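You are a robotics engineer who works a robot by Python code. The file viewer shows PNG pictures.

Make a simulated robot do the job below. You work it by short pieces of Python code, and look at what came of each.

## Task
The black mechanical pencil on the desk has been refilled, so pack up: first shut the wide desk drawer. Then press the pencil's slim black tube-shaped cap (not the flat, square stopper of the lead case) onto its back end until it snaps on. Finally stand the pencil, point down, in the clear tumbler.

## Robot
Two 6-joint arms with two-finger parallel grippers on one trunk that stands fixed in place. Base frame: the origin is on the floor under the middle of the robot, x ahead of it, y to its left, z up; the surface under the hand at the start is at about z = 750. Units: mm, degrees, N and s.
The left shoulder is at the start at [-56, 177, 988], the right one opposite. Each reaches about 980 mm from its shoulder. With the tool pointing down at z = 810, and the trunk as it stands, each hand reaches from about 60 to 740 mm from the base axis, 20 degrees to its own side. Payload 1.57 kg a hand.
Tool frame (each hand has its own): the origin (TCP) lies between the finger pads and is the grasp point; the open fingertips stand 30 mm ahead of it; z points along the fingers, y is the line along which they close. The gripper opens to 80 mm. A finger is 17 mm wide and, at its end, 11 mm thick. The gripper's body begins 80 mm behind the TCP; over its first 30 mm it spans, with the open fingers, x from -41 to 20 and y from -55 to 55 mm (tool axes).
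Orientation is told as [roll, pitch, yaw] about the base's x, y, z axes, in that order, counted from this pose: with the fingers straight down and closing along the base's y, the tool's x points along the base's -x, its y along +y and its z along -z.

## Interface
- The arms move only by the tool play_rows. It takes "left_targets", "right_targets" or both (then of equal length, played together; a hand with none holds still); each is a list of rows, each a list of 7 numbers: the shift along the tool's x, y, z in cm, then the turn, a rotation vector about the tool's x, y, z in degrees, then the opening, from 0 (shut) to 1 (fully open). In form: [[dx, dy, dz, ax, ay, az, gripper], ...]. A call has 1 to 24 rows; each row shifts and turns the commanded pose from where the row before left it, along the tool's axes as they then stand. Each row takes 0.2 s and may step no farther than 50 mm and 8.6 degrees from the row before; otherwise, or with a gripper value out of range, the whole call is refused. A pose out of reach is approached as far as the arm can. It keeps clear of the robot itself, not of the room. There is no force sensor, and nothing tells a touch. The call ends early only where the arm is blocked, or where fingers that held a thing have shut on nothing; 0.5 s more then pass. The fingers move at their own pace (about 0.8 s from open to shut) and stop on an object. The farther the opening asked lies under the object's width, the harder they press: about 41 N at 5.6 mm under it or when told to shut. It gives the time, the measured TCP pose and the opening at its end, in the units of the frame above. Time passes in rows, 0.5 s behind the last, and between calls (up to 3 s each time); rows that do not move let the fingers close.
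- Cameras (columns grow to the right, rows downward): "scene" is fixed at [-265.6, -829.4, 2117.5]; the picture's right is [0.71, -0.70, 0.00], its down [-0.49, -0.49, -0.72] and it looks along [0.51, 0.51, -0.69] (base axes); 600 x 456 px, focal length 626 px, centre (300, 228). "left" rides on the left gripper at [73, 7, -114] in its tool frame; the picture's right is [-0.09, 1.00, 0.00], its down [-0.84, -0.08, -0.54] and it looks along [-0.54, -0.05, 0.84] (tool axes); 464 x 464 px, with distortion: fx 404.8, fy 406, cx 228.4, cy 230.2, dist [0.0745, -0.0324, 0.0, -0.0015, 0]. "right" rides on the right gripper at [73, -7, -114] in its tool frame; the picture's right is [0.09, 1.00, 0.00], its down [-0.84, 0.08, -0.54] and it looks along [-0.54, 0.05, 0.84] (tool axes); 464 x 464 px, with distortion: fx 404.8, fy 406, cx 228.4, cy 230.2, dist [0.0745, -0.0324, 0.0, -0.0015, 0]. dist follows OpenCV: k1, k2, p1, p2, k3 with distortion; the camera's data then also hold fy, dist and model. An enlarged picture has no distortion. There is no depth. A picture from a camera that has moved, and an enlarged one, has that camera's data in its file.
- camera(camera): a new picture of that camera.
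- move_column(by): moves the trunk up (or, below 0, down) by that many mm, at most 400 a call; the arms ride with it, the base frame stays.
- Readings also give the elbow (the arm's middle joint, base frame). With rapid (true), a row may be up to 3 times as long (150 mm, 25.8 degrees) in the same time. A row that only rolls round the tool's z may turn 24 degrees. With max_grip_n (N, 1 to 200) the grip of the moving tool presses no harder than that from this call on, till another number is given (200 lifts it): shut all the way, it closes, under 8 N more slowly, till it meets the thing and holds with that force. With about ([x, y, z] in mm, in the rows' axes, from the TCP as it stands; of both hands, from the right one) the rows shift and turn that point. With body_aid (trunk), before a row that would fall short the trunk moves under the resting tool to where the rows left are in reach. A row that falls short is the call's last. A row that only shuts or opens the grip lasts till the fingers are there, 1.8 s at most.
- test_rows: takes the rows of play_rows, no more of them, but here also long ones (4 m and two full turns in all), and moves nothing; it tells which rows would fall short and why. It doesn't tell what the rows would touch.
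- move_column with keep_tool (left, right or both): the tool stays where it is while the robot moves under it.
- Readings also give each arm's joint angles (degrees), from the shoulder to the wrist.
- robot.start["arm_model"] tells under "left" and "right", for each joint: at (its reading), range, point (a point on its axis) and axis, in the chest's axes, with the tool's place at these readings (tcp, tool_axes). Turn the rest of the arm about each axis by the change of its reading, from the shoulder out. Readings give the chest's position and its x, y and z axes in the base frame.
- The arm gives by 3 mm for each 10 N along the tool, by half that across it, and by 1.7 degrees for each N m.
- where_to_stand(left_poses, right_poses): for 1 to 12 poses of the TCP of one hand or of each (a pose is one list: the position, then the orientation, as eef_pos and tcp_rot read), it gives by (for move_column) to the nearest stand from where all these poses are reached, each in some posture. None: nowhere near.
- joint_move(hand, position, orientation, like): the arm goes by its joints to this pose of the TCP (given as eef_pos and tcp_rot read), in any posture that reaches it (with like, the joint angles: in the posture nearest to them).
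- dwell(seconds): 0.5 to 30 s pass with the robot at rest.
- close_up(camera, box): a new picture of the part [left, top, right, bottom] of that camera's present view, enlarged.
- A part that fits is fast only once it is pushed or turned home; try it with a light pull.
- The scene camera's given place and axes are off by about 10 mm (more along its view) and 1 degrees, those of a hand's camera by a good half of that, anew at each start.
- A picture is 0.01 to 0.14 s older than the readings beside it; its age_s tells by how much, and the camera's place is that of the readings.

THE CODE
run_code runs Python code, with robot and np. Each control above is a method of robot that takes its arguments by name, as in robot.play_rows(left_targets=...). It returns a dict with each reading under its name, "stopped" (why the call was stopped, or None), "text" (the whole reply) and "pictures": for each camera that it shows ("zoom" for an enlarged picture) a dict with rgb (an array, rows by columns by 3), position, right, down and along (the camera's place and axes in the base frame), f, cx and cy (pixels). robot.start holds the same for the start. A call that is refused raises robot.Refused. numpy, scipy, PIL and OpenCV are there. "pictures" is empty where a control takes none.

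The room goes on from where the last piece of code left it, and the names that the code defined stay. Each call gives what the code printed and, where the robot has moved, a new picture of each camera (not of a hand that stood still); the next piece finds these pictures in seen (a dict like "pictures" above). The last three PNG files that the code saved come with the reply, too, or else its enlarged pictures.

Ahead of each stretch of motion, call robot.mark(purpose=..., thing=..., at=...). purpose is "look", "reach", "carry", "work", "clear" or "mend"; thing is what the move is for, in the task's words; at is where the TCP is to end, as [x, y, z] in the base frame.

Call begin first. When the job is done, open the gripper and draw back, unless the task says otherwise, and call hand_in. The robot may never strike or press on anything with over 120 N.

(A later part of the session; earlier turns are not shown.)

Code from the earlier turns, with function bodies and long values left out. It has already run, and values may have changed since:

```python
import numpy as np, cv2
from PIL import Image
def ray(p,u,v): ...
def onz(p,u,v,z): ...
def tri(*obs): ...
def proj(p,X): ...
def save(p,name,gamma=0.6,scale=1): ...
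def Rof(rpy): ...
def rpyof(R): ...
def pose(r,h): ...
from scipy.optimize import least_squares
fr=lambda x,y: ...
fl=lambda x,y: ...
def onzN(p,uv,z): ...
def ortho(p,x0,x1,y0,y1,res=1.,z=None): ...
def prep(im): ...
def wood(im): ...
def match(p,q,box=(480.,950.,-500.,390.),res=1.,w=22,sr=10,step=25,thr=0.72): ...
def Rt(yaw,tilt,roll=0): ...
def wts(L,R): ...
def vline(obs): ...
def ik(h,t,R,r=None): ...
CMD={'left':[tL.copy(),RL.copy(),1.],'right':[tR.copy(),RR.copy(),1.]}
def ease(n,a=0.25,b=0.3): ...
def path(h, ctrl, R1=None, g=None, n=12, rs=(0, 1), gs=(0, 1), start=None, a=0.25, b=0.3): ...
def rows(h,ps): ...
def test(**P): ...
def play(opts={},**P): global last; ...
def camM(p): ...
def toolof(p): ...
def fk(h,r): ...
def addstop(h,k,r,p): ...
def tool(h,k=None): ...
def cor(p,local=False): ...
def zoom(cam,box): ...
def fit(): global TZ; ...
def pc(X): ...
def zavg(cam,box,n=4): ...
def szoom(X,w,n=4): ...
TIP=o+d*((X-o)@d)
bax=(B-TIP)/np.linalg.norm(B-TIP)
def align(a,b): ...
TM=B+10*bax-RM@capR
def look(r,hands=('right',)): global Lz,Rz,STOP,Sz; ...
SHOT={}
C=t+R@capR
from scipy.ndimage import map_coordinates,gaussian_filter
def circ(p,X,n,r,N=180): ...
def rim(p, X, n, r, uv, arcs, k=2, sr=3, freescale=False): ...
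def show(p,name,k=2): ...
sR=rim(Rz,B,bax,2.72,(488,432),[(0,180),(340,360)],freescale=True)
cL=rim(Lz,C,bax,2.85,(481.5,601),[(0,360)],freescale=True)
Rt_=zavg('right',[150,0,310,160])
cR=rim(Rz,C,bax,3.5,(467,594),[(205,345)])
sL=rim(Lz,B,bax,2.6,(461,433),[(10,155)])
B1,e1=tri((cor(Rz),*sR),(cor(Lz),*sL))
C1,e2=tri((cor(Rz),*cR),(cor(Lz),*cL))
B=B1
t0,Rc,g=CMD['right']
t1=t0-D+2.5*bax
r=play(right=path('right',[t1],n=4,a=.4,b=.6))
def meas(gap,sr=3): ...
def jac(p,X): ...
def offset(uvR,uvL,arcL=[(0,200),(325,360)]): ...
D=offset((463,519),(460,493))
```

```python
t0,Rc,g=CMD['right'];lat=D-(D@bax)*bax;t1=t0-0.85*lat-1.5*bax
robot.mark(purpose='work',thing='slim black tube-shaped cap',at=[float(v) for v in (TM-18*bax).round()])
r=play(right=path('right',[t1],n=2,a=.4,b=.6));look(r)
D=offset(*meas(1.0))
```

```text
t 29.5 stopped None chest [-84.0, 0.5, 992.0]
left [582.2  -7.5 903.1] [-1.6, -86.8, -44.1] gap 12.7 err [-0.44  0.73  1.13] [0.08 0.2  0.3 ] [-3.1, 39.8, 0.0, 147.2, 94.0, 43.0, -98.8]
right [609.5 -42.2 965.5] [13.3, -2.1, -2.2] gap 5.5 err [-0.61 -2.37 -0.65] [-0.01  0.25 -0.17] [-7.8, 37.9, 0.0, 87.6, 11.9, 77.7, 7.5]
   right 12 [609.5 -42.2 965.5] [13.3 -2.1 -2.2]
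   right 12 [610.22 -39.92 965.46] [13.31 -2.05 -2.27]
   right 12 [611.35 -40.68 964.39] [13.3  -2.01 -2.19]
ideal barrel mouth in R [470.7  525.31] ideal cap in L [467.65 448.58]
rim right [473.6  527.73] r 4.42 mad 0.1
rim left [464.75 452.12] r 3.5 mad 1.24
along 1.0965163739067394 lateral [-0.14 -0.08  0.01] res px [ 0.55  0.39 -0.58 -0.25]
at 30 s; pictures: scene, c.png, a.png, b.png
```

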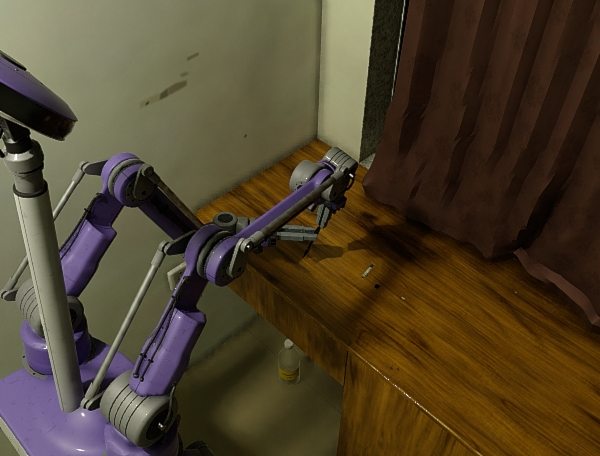

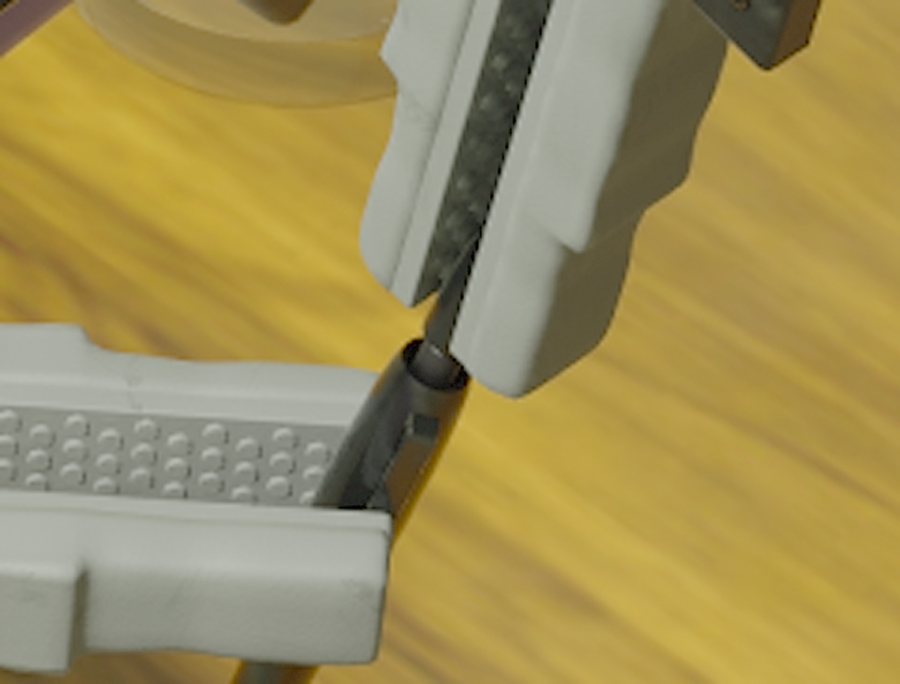

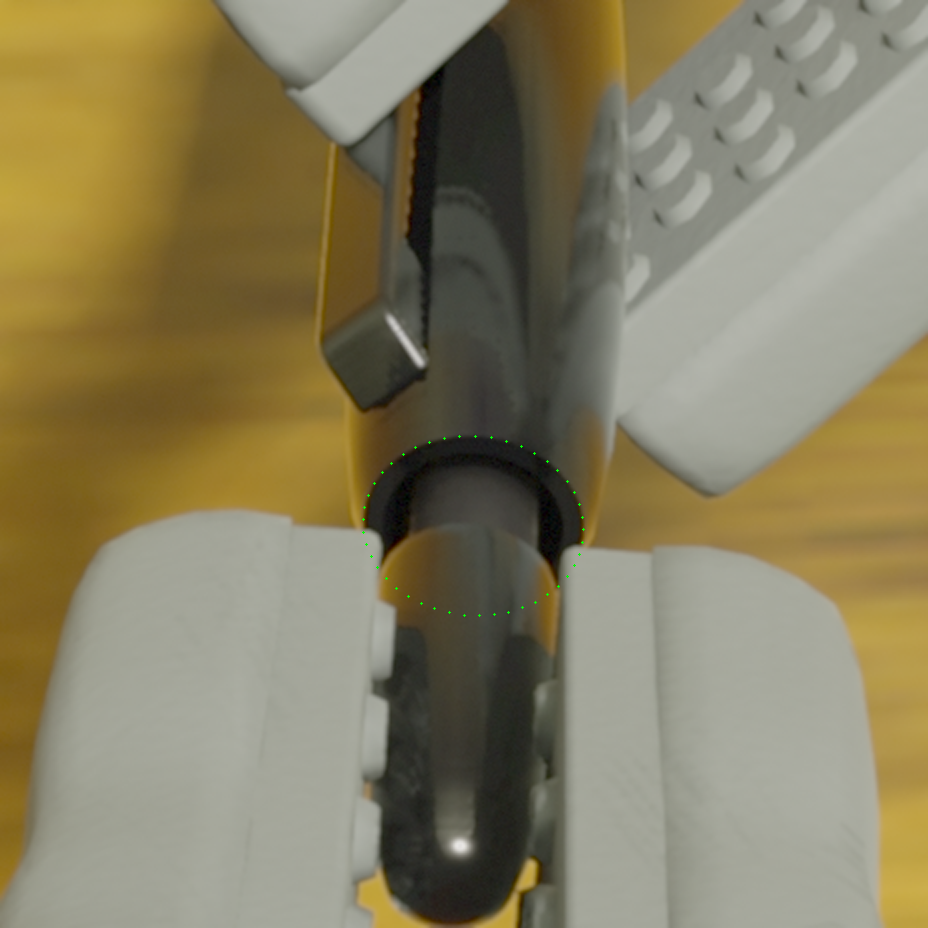

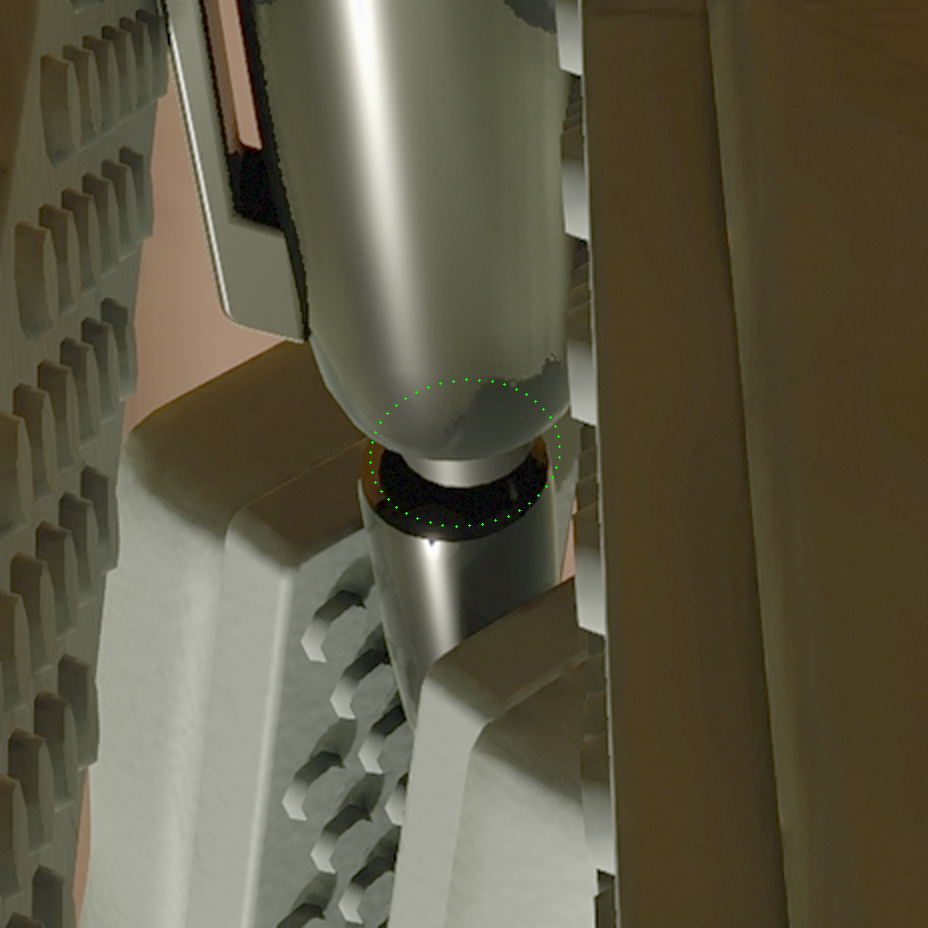

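```python
D=offset((473,528),(454,469))
print(CMD['right'][0])
```

```text
rim right [473.6  527.73] r 4.42 mad 0.1
rim left [454.1  467.95] r 3.5 mad 0.2
along 1.6529145884178085 lateral [-0.61 -0.15  0.1 ] res px [-0.15 -0.11  0.16  0.07]
[610.11 -39.83 966.15]
at 30 s; pictures: a.png, b.png
```

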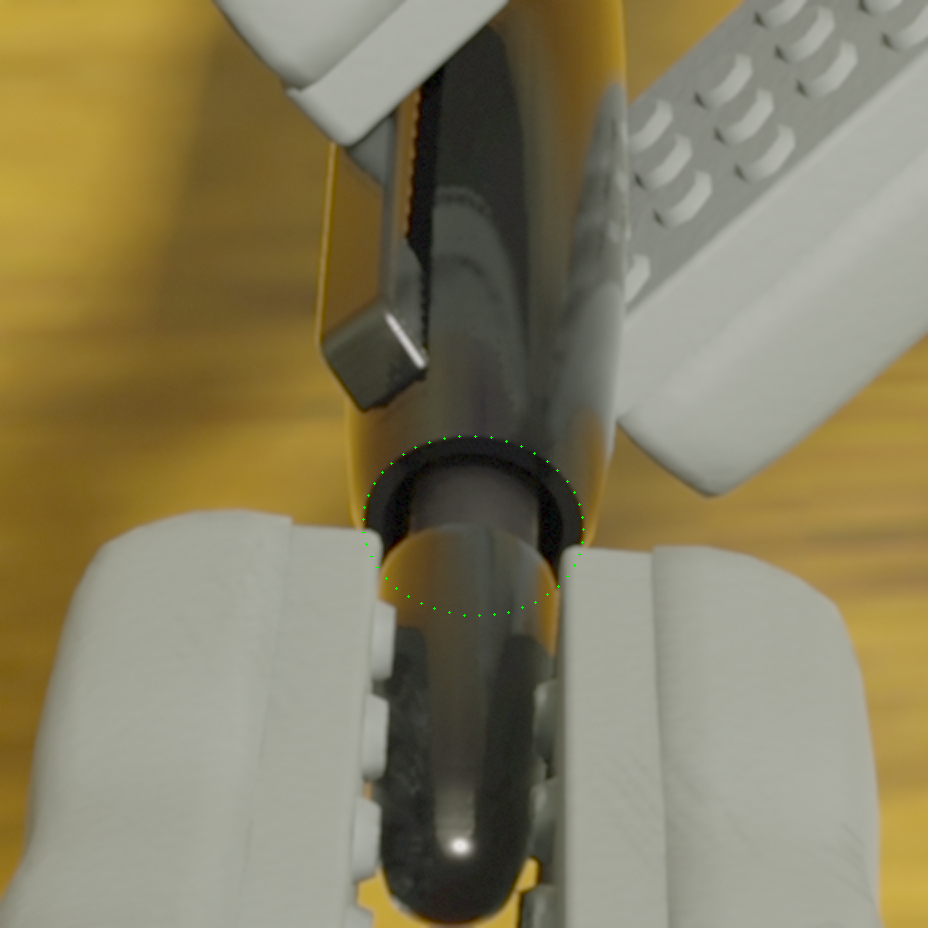

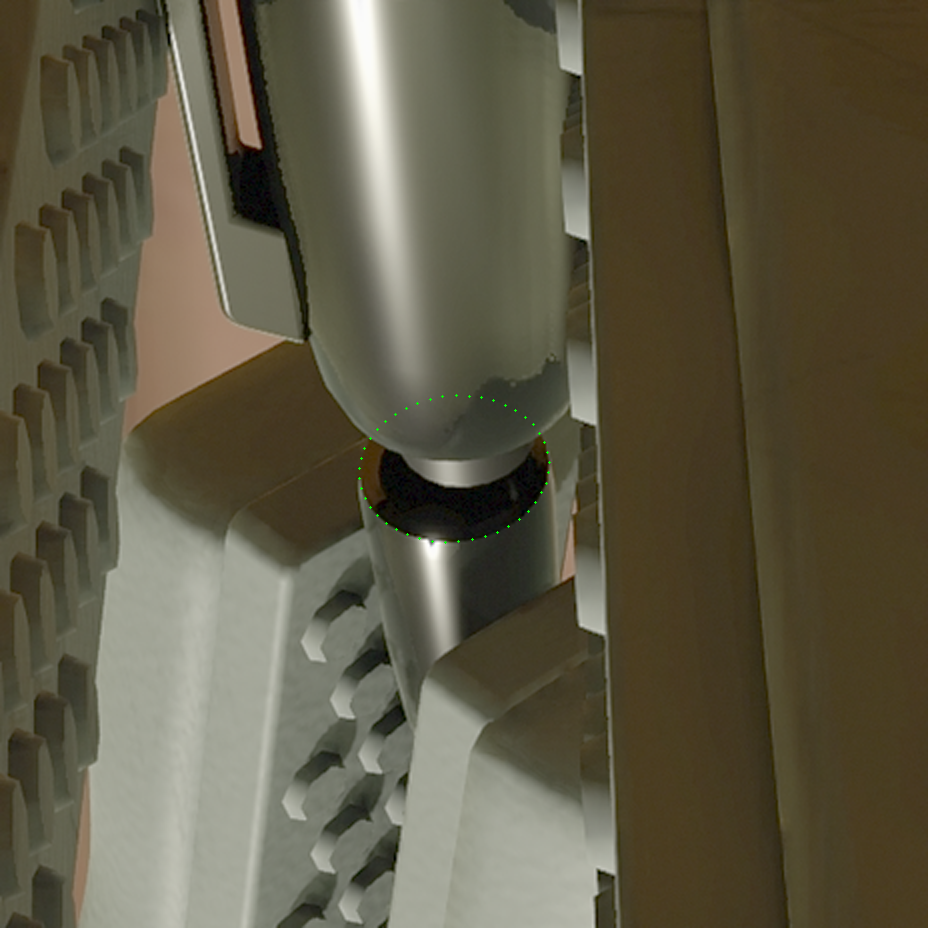

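```python
def shift(A,Bp,box,sr=40):
    f=lambda p:((p['rgb']/255.)**.5).mean(-1).astype(np.float32)
    x0,y0,x1,y1=[v//2 for v in box];a=f(A)[y0:y1,x0:x1];X0,Y0=max(0,x0-sr),max(0,y0-sr);b=f(Bp)[Y0:y1+sr,X0:x1+sr]
    c=cv2.matchTemplate(b,a,cv2.TM_CCOEFF_NORMED);i,j=np.unravel_index(c.argmax(),c.shape)
    return 2*np.array([X0+j-x0,Y0+i-y0])
def guess():
    a,b,_=SHOT[12];return np.array([473.6,527.7])+shift(a,Rz,(320,290,440,420),70),np.array([454.1,468])+shift(b,Lz,(220,510,350,680),70)
t0,Rc,g=CMD['right'];lat=D-(D@bax)*bax;t1=t0-lat-0.9*bax
r=play(right=path('right',[t1],n=2,a=.4,b=.6));look(r)
D=offset(*guess())
```

```text
t 30.1 stopped None chest [-84.0, 0.5, 992.0]
left [582.3  -7.5 903.1] [-1.8, -86.9, -44.1] gap 12.7 err [-0.34  0.73  1.13] [0.   0.14 0.1 ] [-3.1, 39.8, 0.0, 147.2, 94.0, 42.9, -98.8]
right [612.4 -41.  964.2] [13.4, -2.1, -2.2] gap 5.5 err [ 1.87 -1.52 -0.99] [ 0.09  0.25 -0.17] [-7.8, 38.2, 0.0, 87.6, 11.9, 77.7, 7.5]
   right 13 [612.4 -41.  964.2] [13.4 -2.1 -2.2]
   right 13 [611.09 -40.32 963.77] [13.32 -2.05 -2.21]
   right 13 [612.58 -40.49 963.09] [13.3  -2.01 -2.19]
rim right [480.89 512.88] r 4.42 mad 0.1
rim left [480.02 417.23] r 3.5 mad 0.42
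along 0.43396239976856016 lateral [ 1.02 -0.32 -0.31] res px [ 0.08  0.05 -0.08 -0.04]
at 30 s; pictures: scene, c.png, a.png, b.png
```

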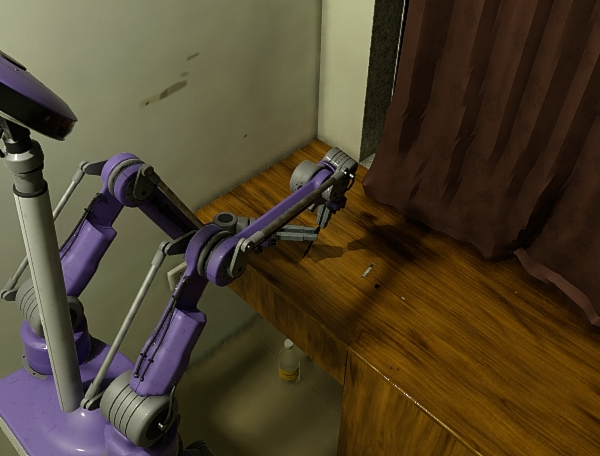

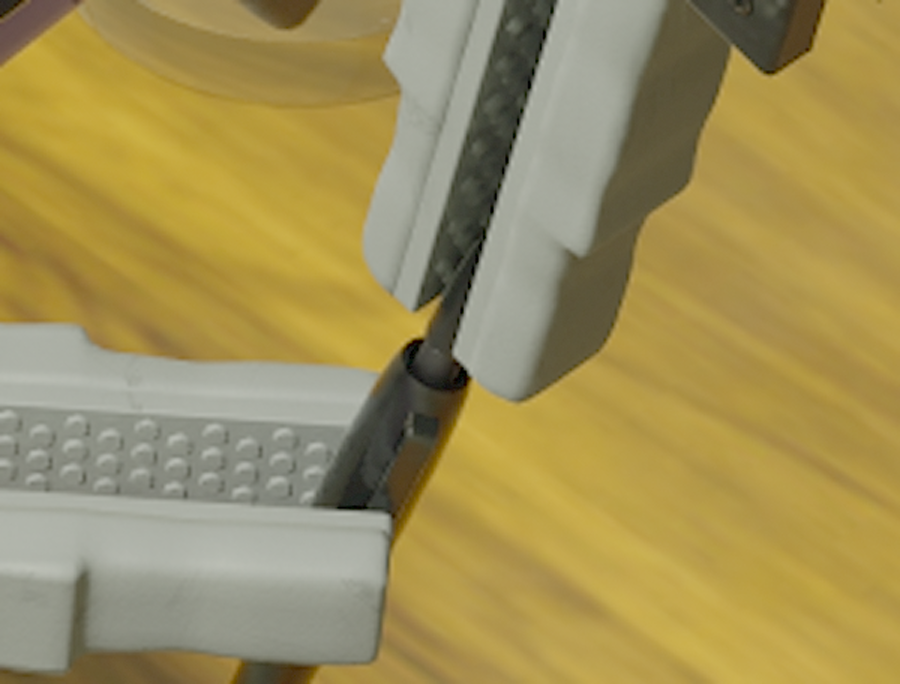

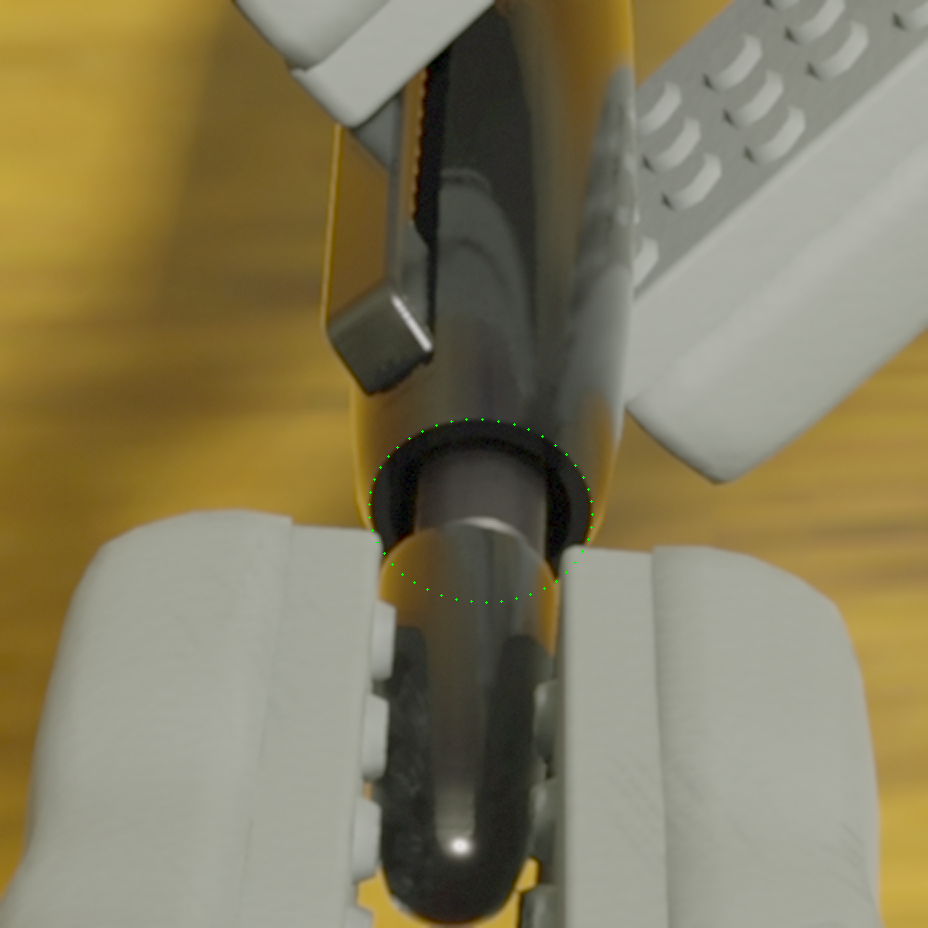

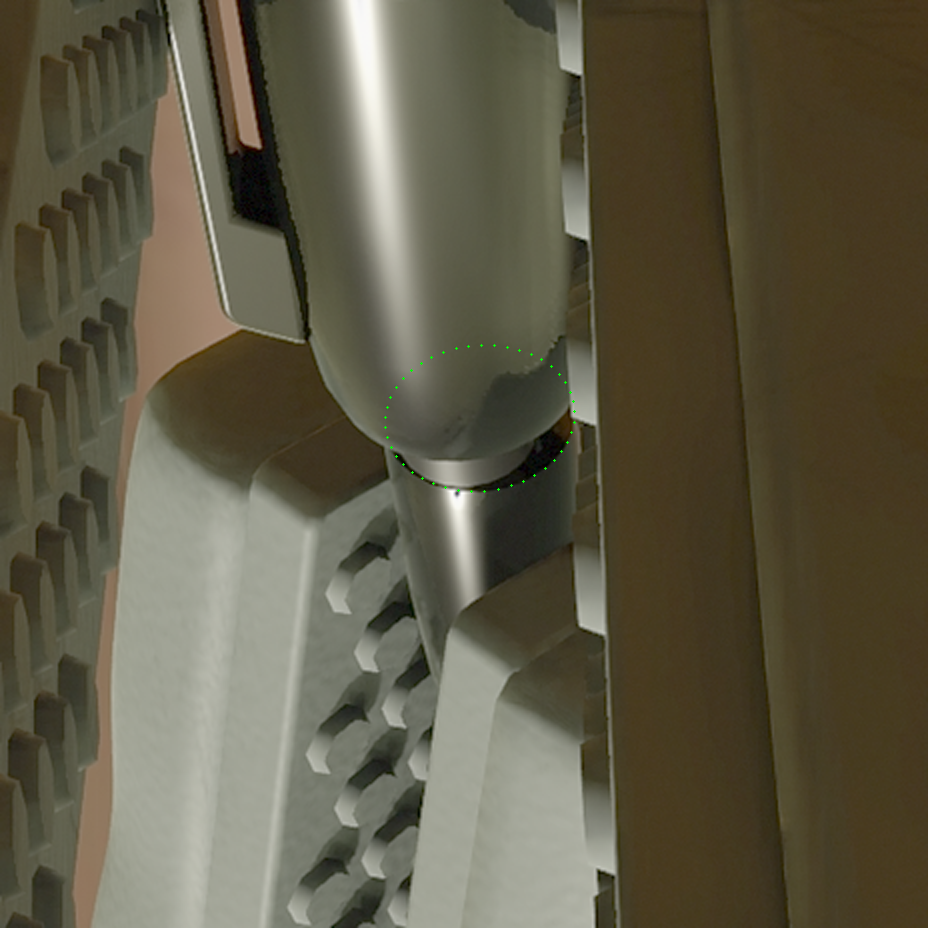

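```python
def latv(x,y): return np.array([x,y,-(x*bax[0]+y*bax[1])/bax[2]])
t0,Rc,g=CMD['right'];t1=t0+latv(-0.78,0.12)
r=play(right=[[t1-0.2*bax,Rc,g],[t1-1.0*bax,Rc,g],[t1-2.2*bax,Rc,g],[t1-3.2*bax,Rc,g]]);look(r)
D=offset(*guess());print(guess())
```

```text
t 31.4 stopped None chest [-84.0, 0.5, 992.0]
left [582.2  -7.3 903.2] [-2.0, -87.0, -43.9] gap 12.7 err [-0.44  0.93  1.23] [-0.07  0.07  0.1 ] [-3.0, 39.8, 0.0, 147.2, 94.0, 42.9, -98.8]
right [609.7 -38.  962.3] [13.2, -2.0, -2.2] gap 5.5 err [ 0.63  0.63 -0.06] [-0.11  0.35 -0.17] [-8.0, 38.0, 0.0, 88.1, 11.8, 77.6, 7.7]
   right 14 [609.7 -38.  962.3] [13.2 -2.  -2.2]
   right 14 [608.57 -39.99 962.35] [13.19 -2.1  -2.23]
   right 14 [611.41 -38.62 961.22] [13.25 -2.07 -2.19]
rim right [455.87 575.27] r 4.42 mad 0.2
rim left [471.7 392.5] r 3.5 mad 1.1
along -2.424298814161954 lateral [0.12 0.44 0.08] res px [-0.09 -0.07  0.1   0.04]
(array([453.6, 571.7]), array([468.1, 396. ]))
at 31 s; pictures: scene, c.png, a.png, b.png
```

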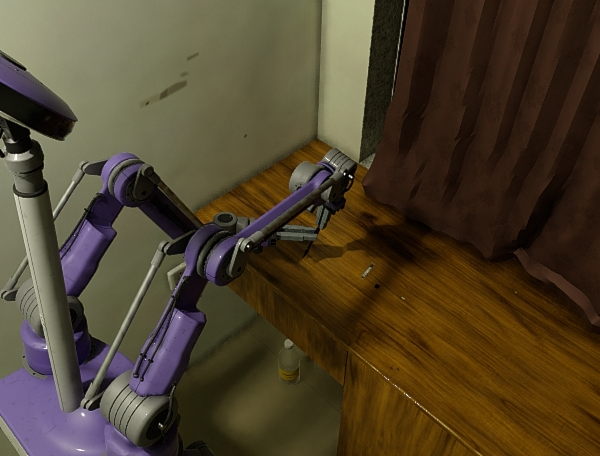

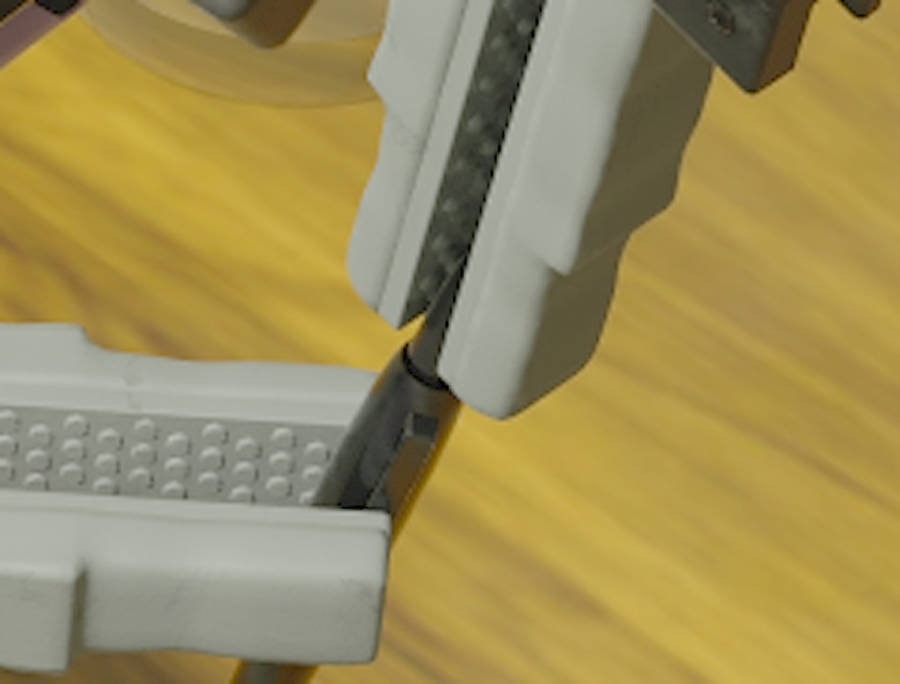

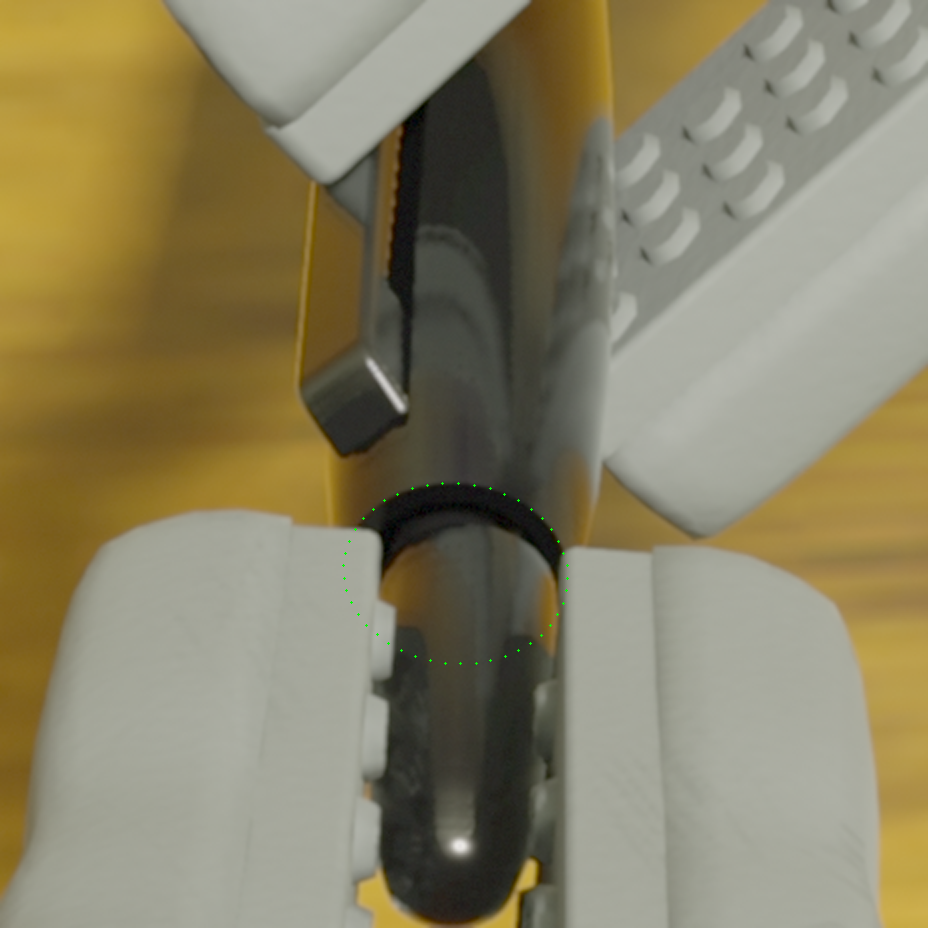

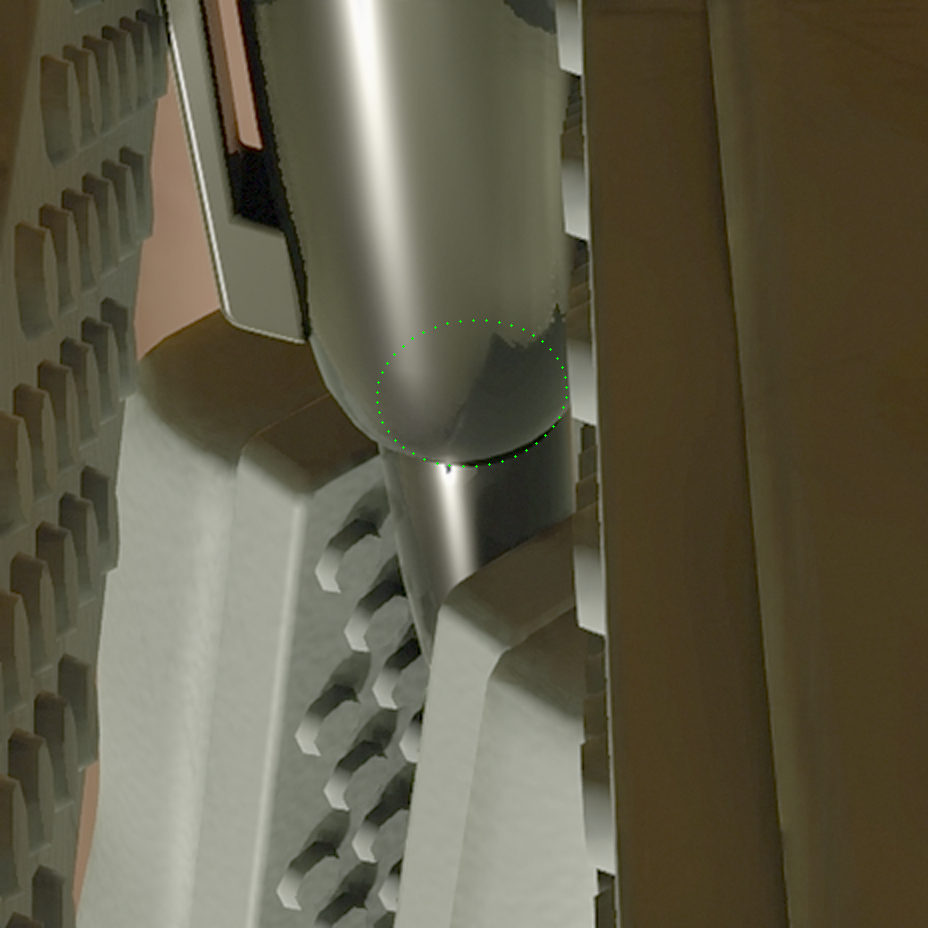

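```python
def subshift(A,Bp,box,sr=110):
    f=lambda p:cv2.GaussianBlur(((p['rgb']/255.)**.5).mean(-1).astype(np.float32),(0,0),.8)
    x0,y0,x1,y1=[v//2 for v in box];a=f(A)[y0:y1,x0:x1];X0,Y0=max(0,x0-30),max(0,y0-sr);b=f(Bp)[Y0:y1+sr,X0:x1+30]
    c=cv2.matchTemplate(b,a,cv2.TM_CCOEFF_NORMED);i,j=np.unravel_index(c[1:-1,1:-1].argmax(),c[1:-1,1:-1].shape);i+=1;j+=1
    di=.5*(c[i-1,j]-c[i+1,j])/(c[i-1,j]-2*c[i,j]+c[i+1,j]);dj=.5*(c[i,j-1]-c[i,j+1])/(c[i,j-1]-2*c[i,j]+c[i,j+1])
    return np.array([X0+j+dj-x0,Y0+i+di-y0]),c.max()
D14=D.copy();CM14=CMD['right'][0].copy()
def depth():
    a,b,c=SHOT[14];tl,Rl=tool('left',6);tr,Rr=tool('right',14)
    s1,q1=subshift(a,Rz,(290,340,420,470));s2,q2=subshift(b,Lz,(230,450,350,620))
    A=np.vstack([-jac(a,B-6*bax-7*Rl[:,1]+2*bax),jac(b,tr+Rr@[8.35,-3,28]-2*bax)]);y=np.r_[s1,s2];d=np.linalg.lstsq(A,y,rcond=None)[0];D=D14+d
    cm=(CMD['right'][0]-CM14+D14)@bax
    print('hand along',D@bax,'commanded',cm,'lat',D-(D@bax)*bax,'res',A@d-y,q1,q2)
    print('pencil slip px',subshift(b,Lz,(200,130,310,350),40),'cap slip px',subshift(a,Rz,(420,800,500,890),14),'left hand in scene px',subshift(c,Sz,(200,640,560,890),10))
    return D
t0,Rc,g=CMD['right']
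r=play(right=path('right',[t0+latv(0,-0.3)-1.0*bax,t0+latv(0,-0.3)-5*bax],n=5));look(r)
D=depth()
```

```text
t 32.6 stopped None chest [-84.0, 0.5, 992.0]
left [581.7  -7.5 901.5] [-0.2, -86.6, -45.8] gap 12.7 err [-0.94  0.73 -0.47] [0.28 0.29 0.  ] [-3.0, 39.8, 0.0, 147.2, 93.5, 43.0, -98.5]
right [608.3 -40.3 958.5] [13.3, -2.2, -2.3] gap 5.5 err [ 0.29 -2.53  0.96] [-0.02  0.15 -0.27] [-7.9, 37.7, 0.0, 88.9, 11.9, 77.5, 7.7]
   right 15 [608.3 -40.3 958.5] [13.3 -2.2 -2.3]
   right 15 [609.67 -40.1  959.32] [13.31 -2.25 -2.26]
   right 15 [610.23 -39.56 958.19] [13.35 -2.15 -2.33]
hand along -3.5742114723735585 commanded -7.424298814161985 lat [-0.2   0.1   0.07] res [-0.05 -0.04 -0.06 -0.02] 0.98750675 0.9984599
pencil slip px (array([-0.05, -0.07]), np.float32(0.9659692)) cap slip px (array([0.04, 0.04]), np.float32(0.9997291)) left hand in scene px (array([-2.82,  5.06]), np.float32(0.99644214))
at 33 s; pictures: scene, a.png, b.png, c.png
```

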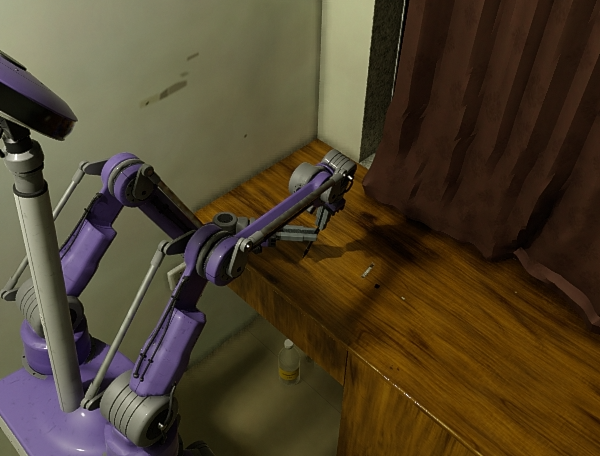

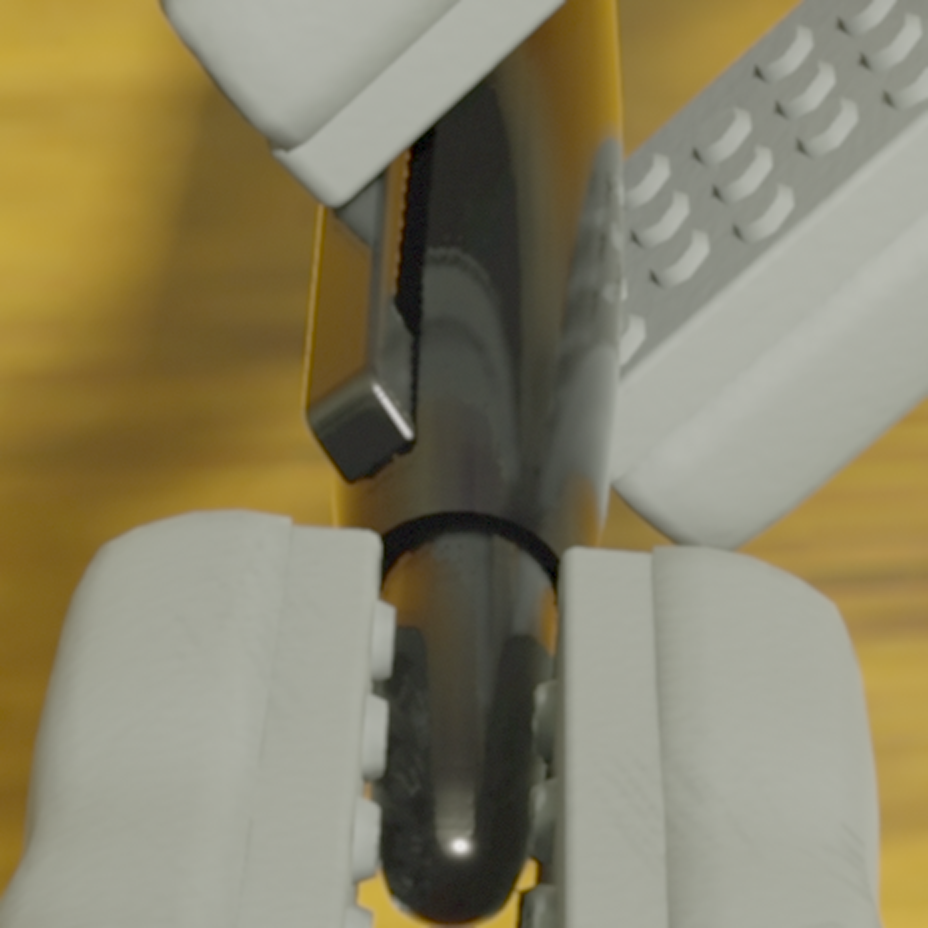

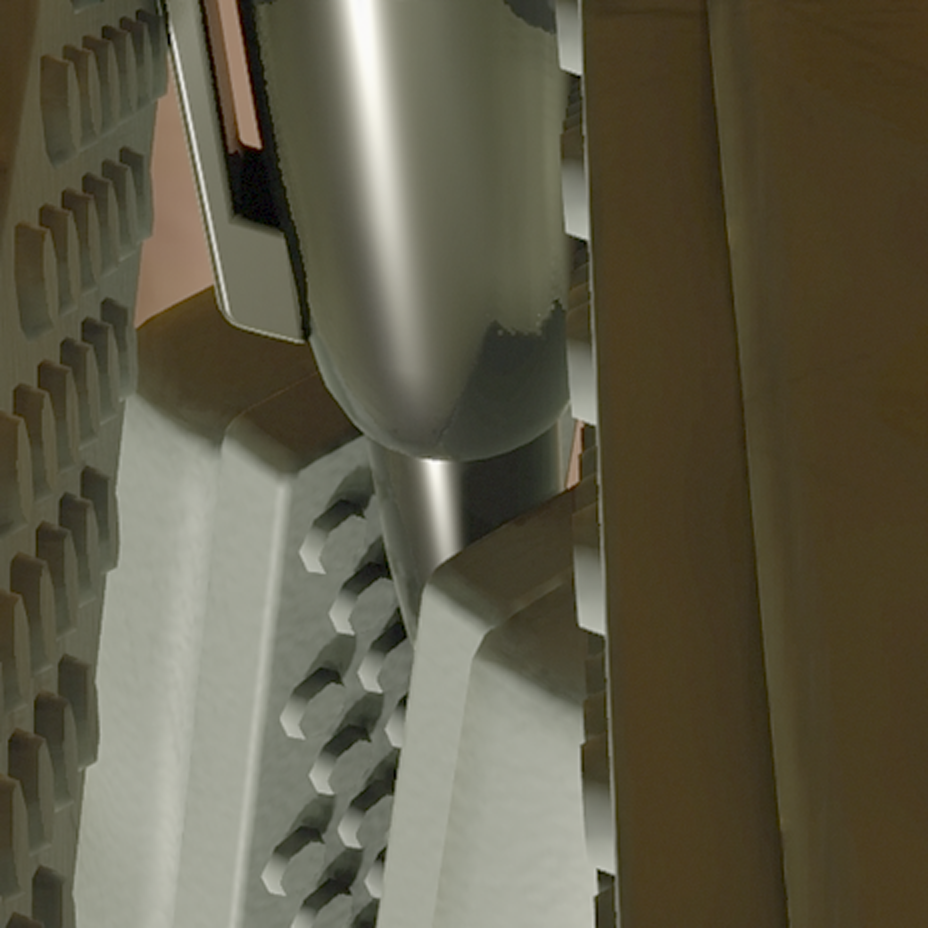

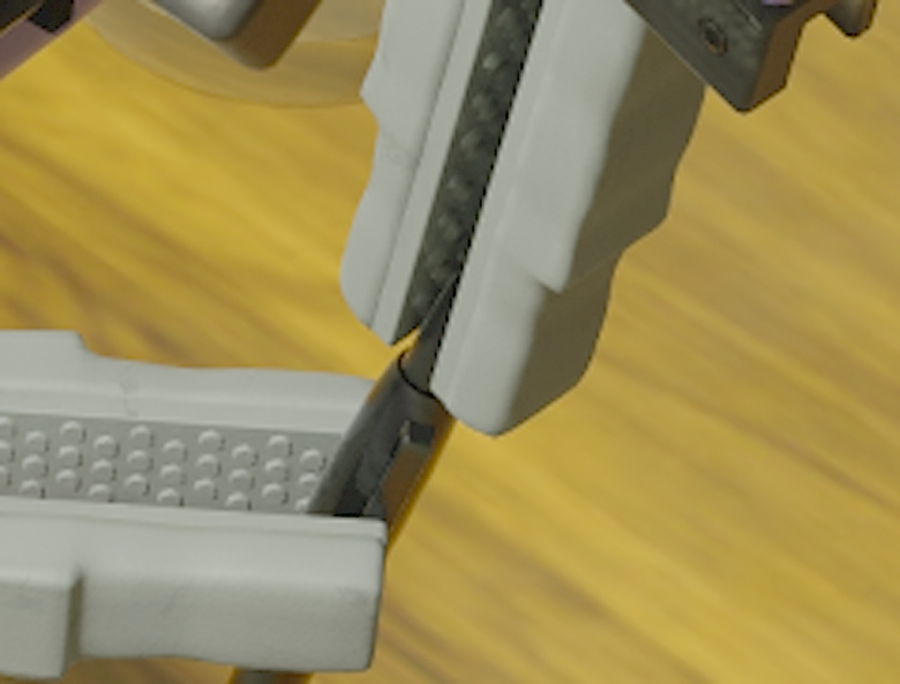

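```python
t0,Rc,g=CMD['right']
r=play(right=path('right',[t0+latv(0.15,-0.05)-4.5*bax],n=5));look(r)
D=depth()
```

```text
t 33.7 stopped None chest [-84.0, 0.5, 992.0]
left [581.   -7.7 900.7] [0.7, -86.3, -46.8] gap 12.7 err [-1.64  0.53 -1.27] [ 0.54  0.45 -0.1 ] [-3.0, 39.7, 0.0, 147.2, 93.1, 43.1, -98.3]
right [608.8 -40.2 957.1] [13.4, -2.2, -2.3] gap 5.6 err [ 1.59 -3.41  3.88] [ 0.08  0.15 -0.27] [-7.9, 37.8, 0.0, 89.3, 12.0, 77.4, 7.6]
   right 16 [608.8 -40.2 957.1] [13.4 -2.2 -2.3]
   right 16 [609.15 -40.28 958.39] [13.37 -2.2  -2.39]
   right 16 [610.7  -39.09 955.68] [13.45 -2.26 -2.28]
hand along -4.415837200686954 commanded -11.92429881416205 lat [ 0.55 -0.08 -0.14] res [-0.11 -0.09 -0.13 -0.05] 0.9899102 0.9965251
pencil slip px (array([-0.07,  0.03]), np.float32(0.9383039)) cap slip px (array([-1.44, 11.83]), np.float32(0.9899122)) left hand in scene px (array([-4.64, 11.29]), np.float32(0.9881315))
at 34 s; pictures: scene, a.png, b.png, c.png
```

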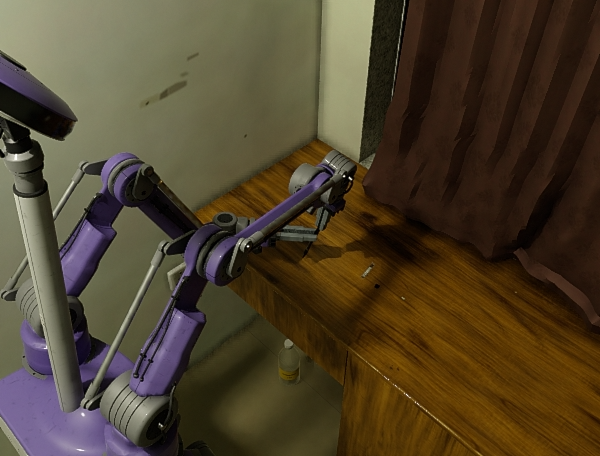

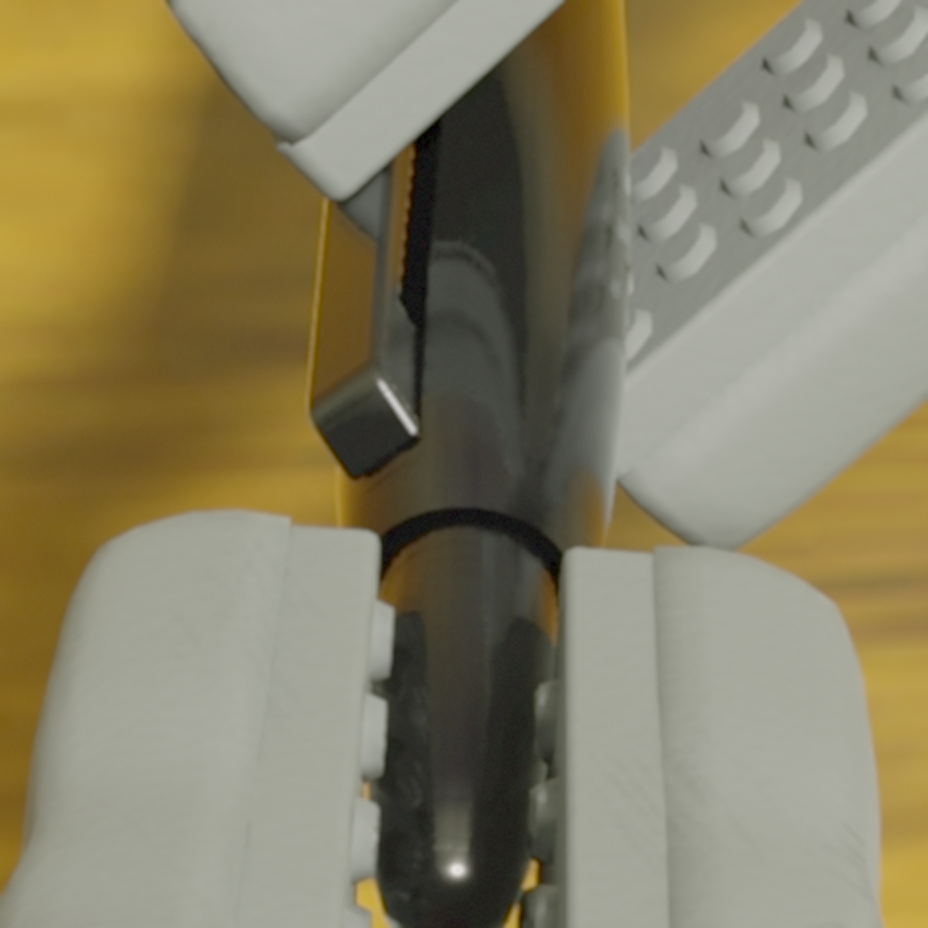

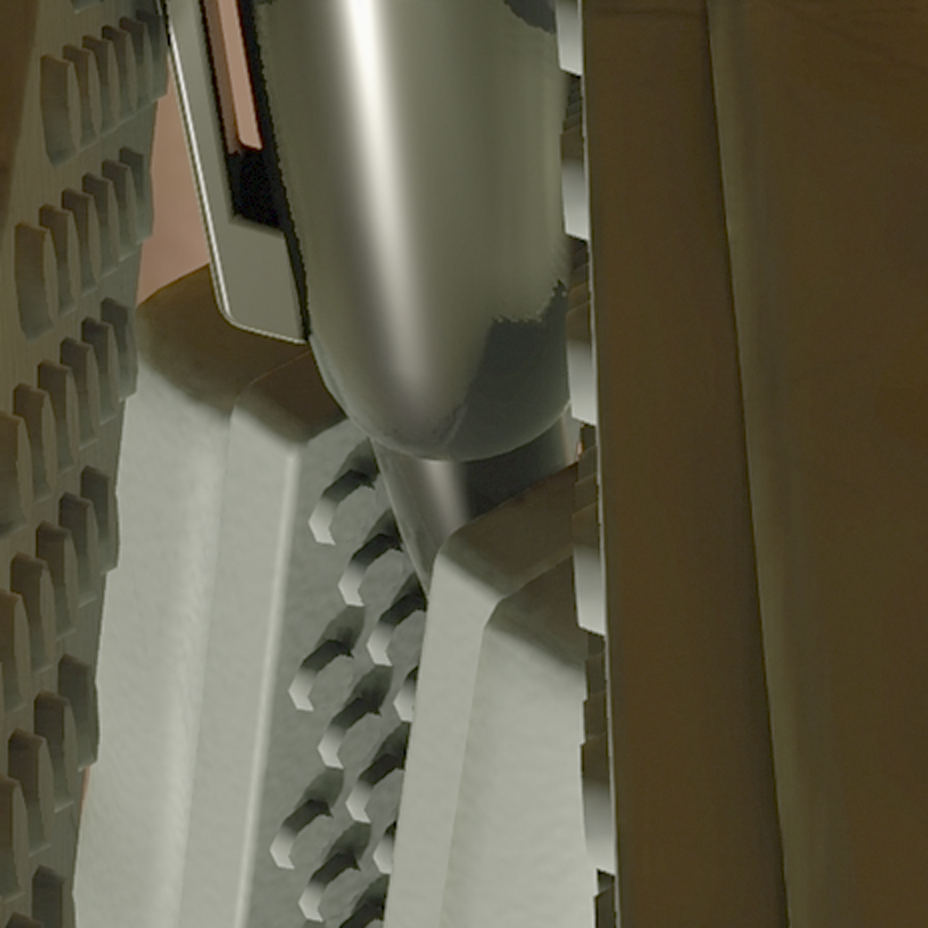

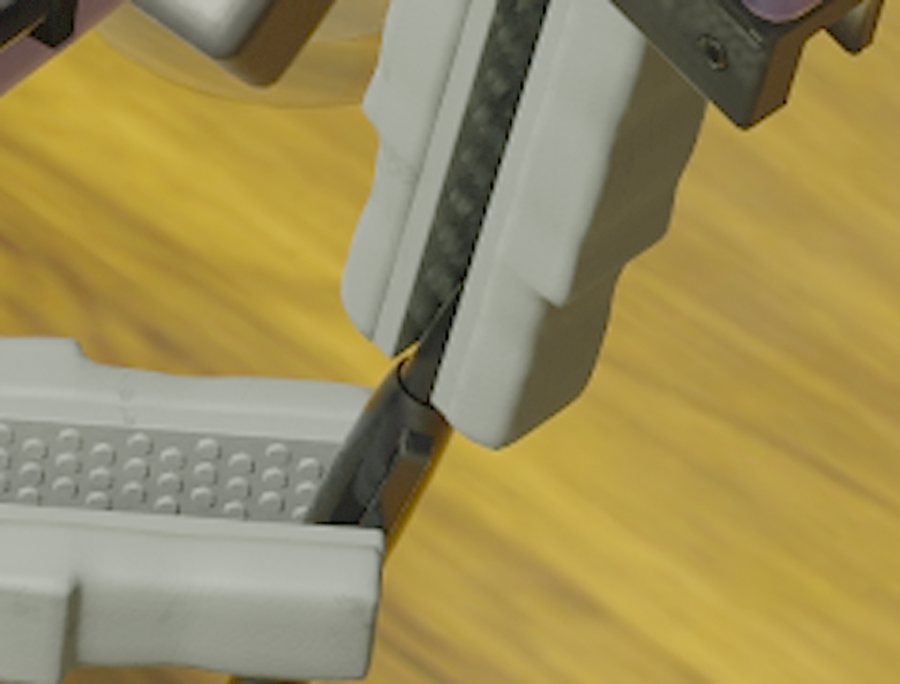

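```python
A1=zavg('right',[177,130,254,207],10);A2=zavg('left',[190,225,267,302],10)
def crop(p,box,k,g=.45,gain=1.):
    x0,y0,x1,y1=box;im=np.clip(255*gain*(p['rgb'][y0:y1,x0:x1]/255.)**g,0,255).astype(np.uint8);return cv2.resize(im,None,fx=k,fy=k,interpolation=cv2.INTER_CUBIC)
Image.fromarray(np.hstack([crop(SHOT[k][0],(170,230,300,464),3,gain=1.8) for k in(14,15,16)])).save('a.png')
Image.fromarray(np.hstack([crop(SHOT[k][1],(160,180,310,380),3,gain=1.5) for k in(14,15,16)])).save('b.png')
Image.fromarray(np.hstack([crop(A1,(140,80,320,400),3,gain=1.8),crop(A2,(140,80,320,400),3,gain=1.3)])).save('c.png')
```

```text
at 34 s; pictures: a.png, b.png, c.png
```

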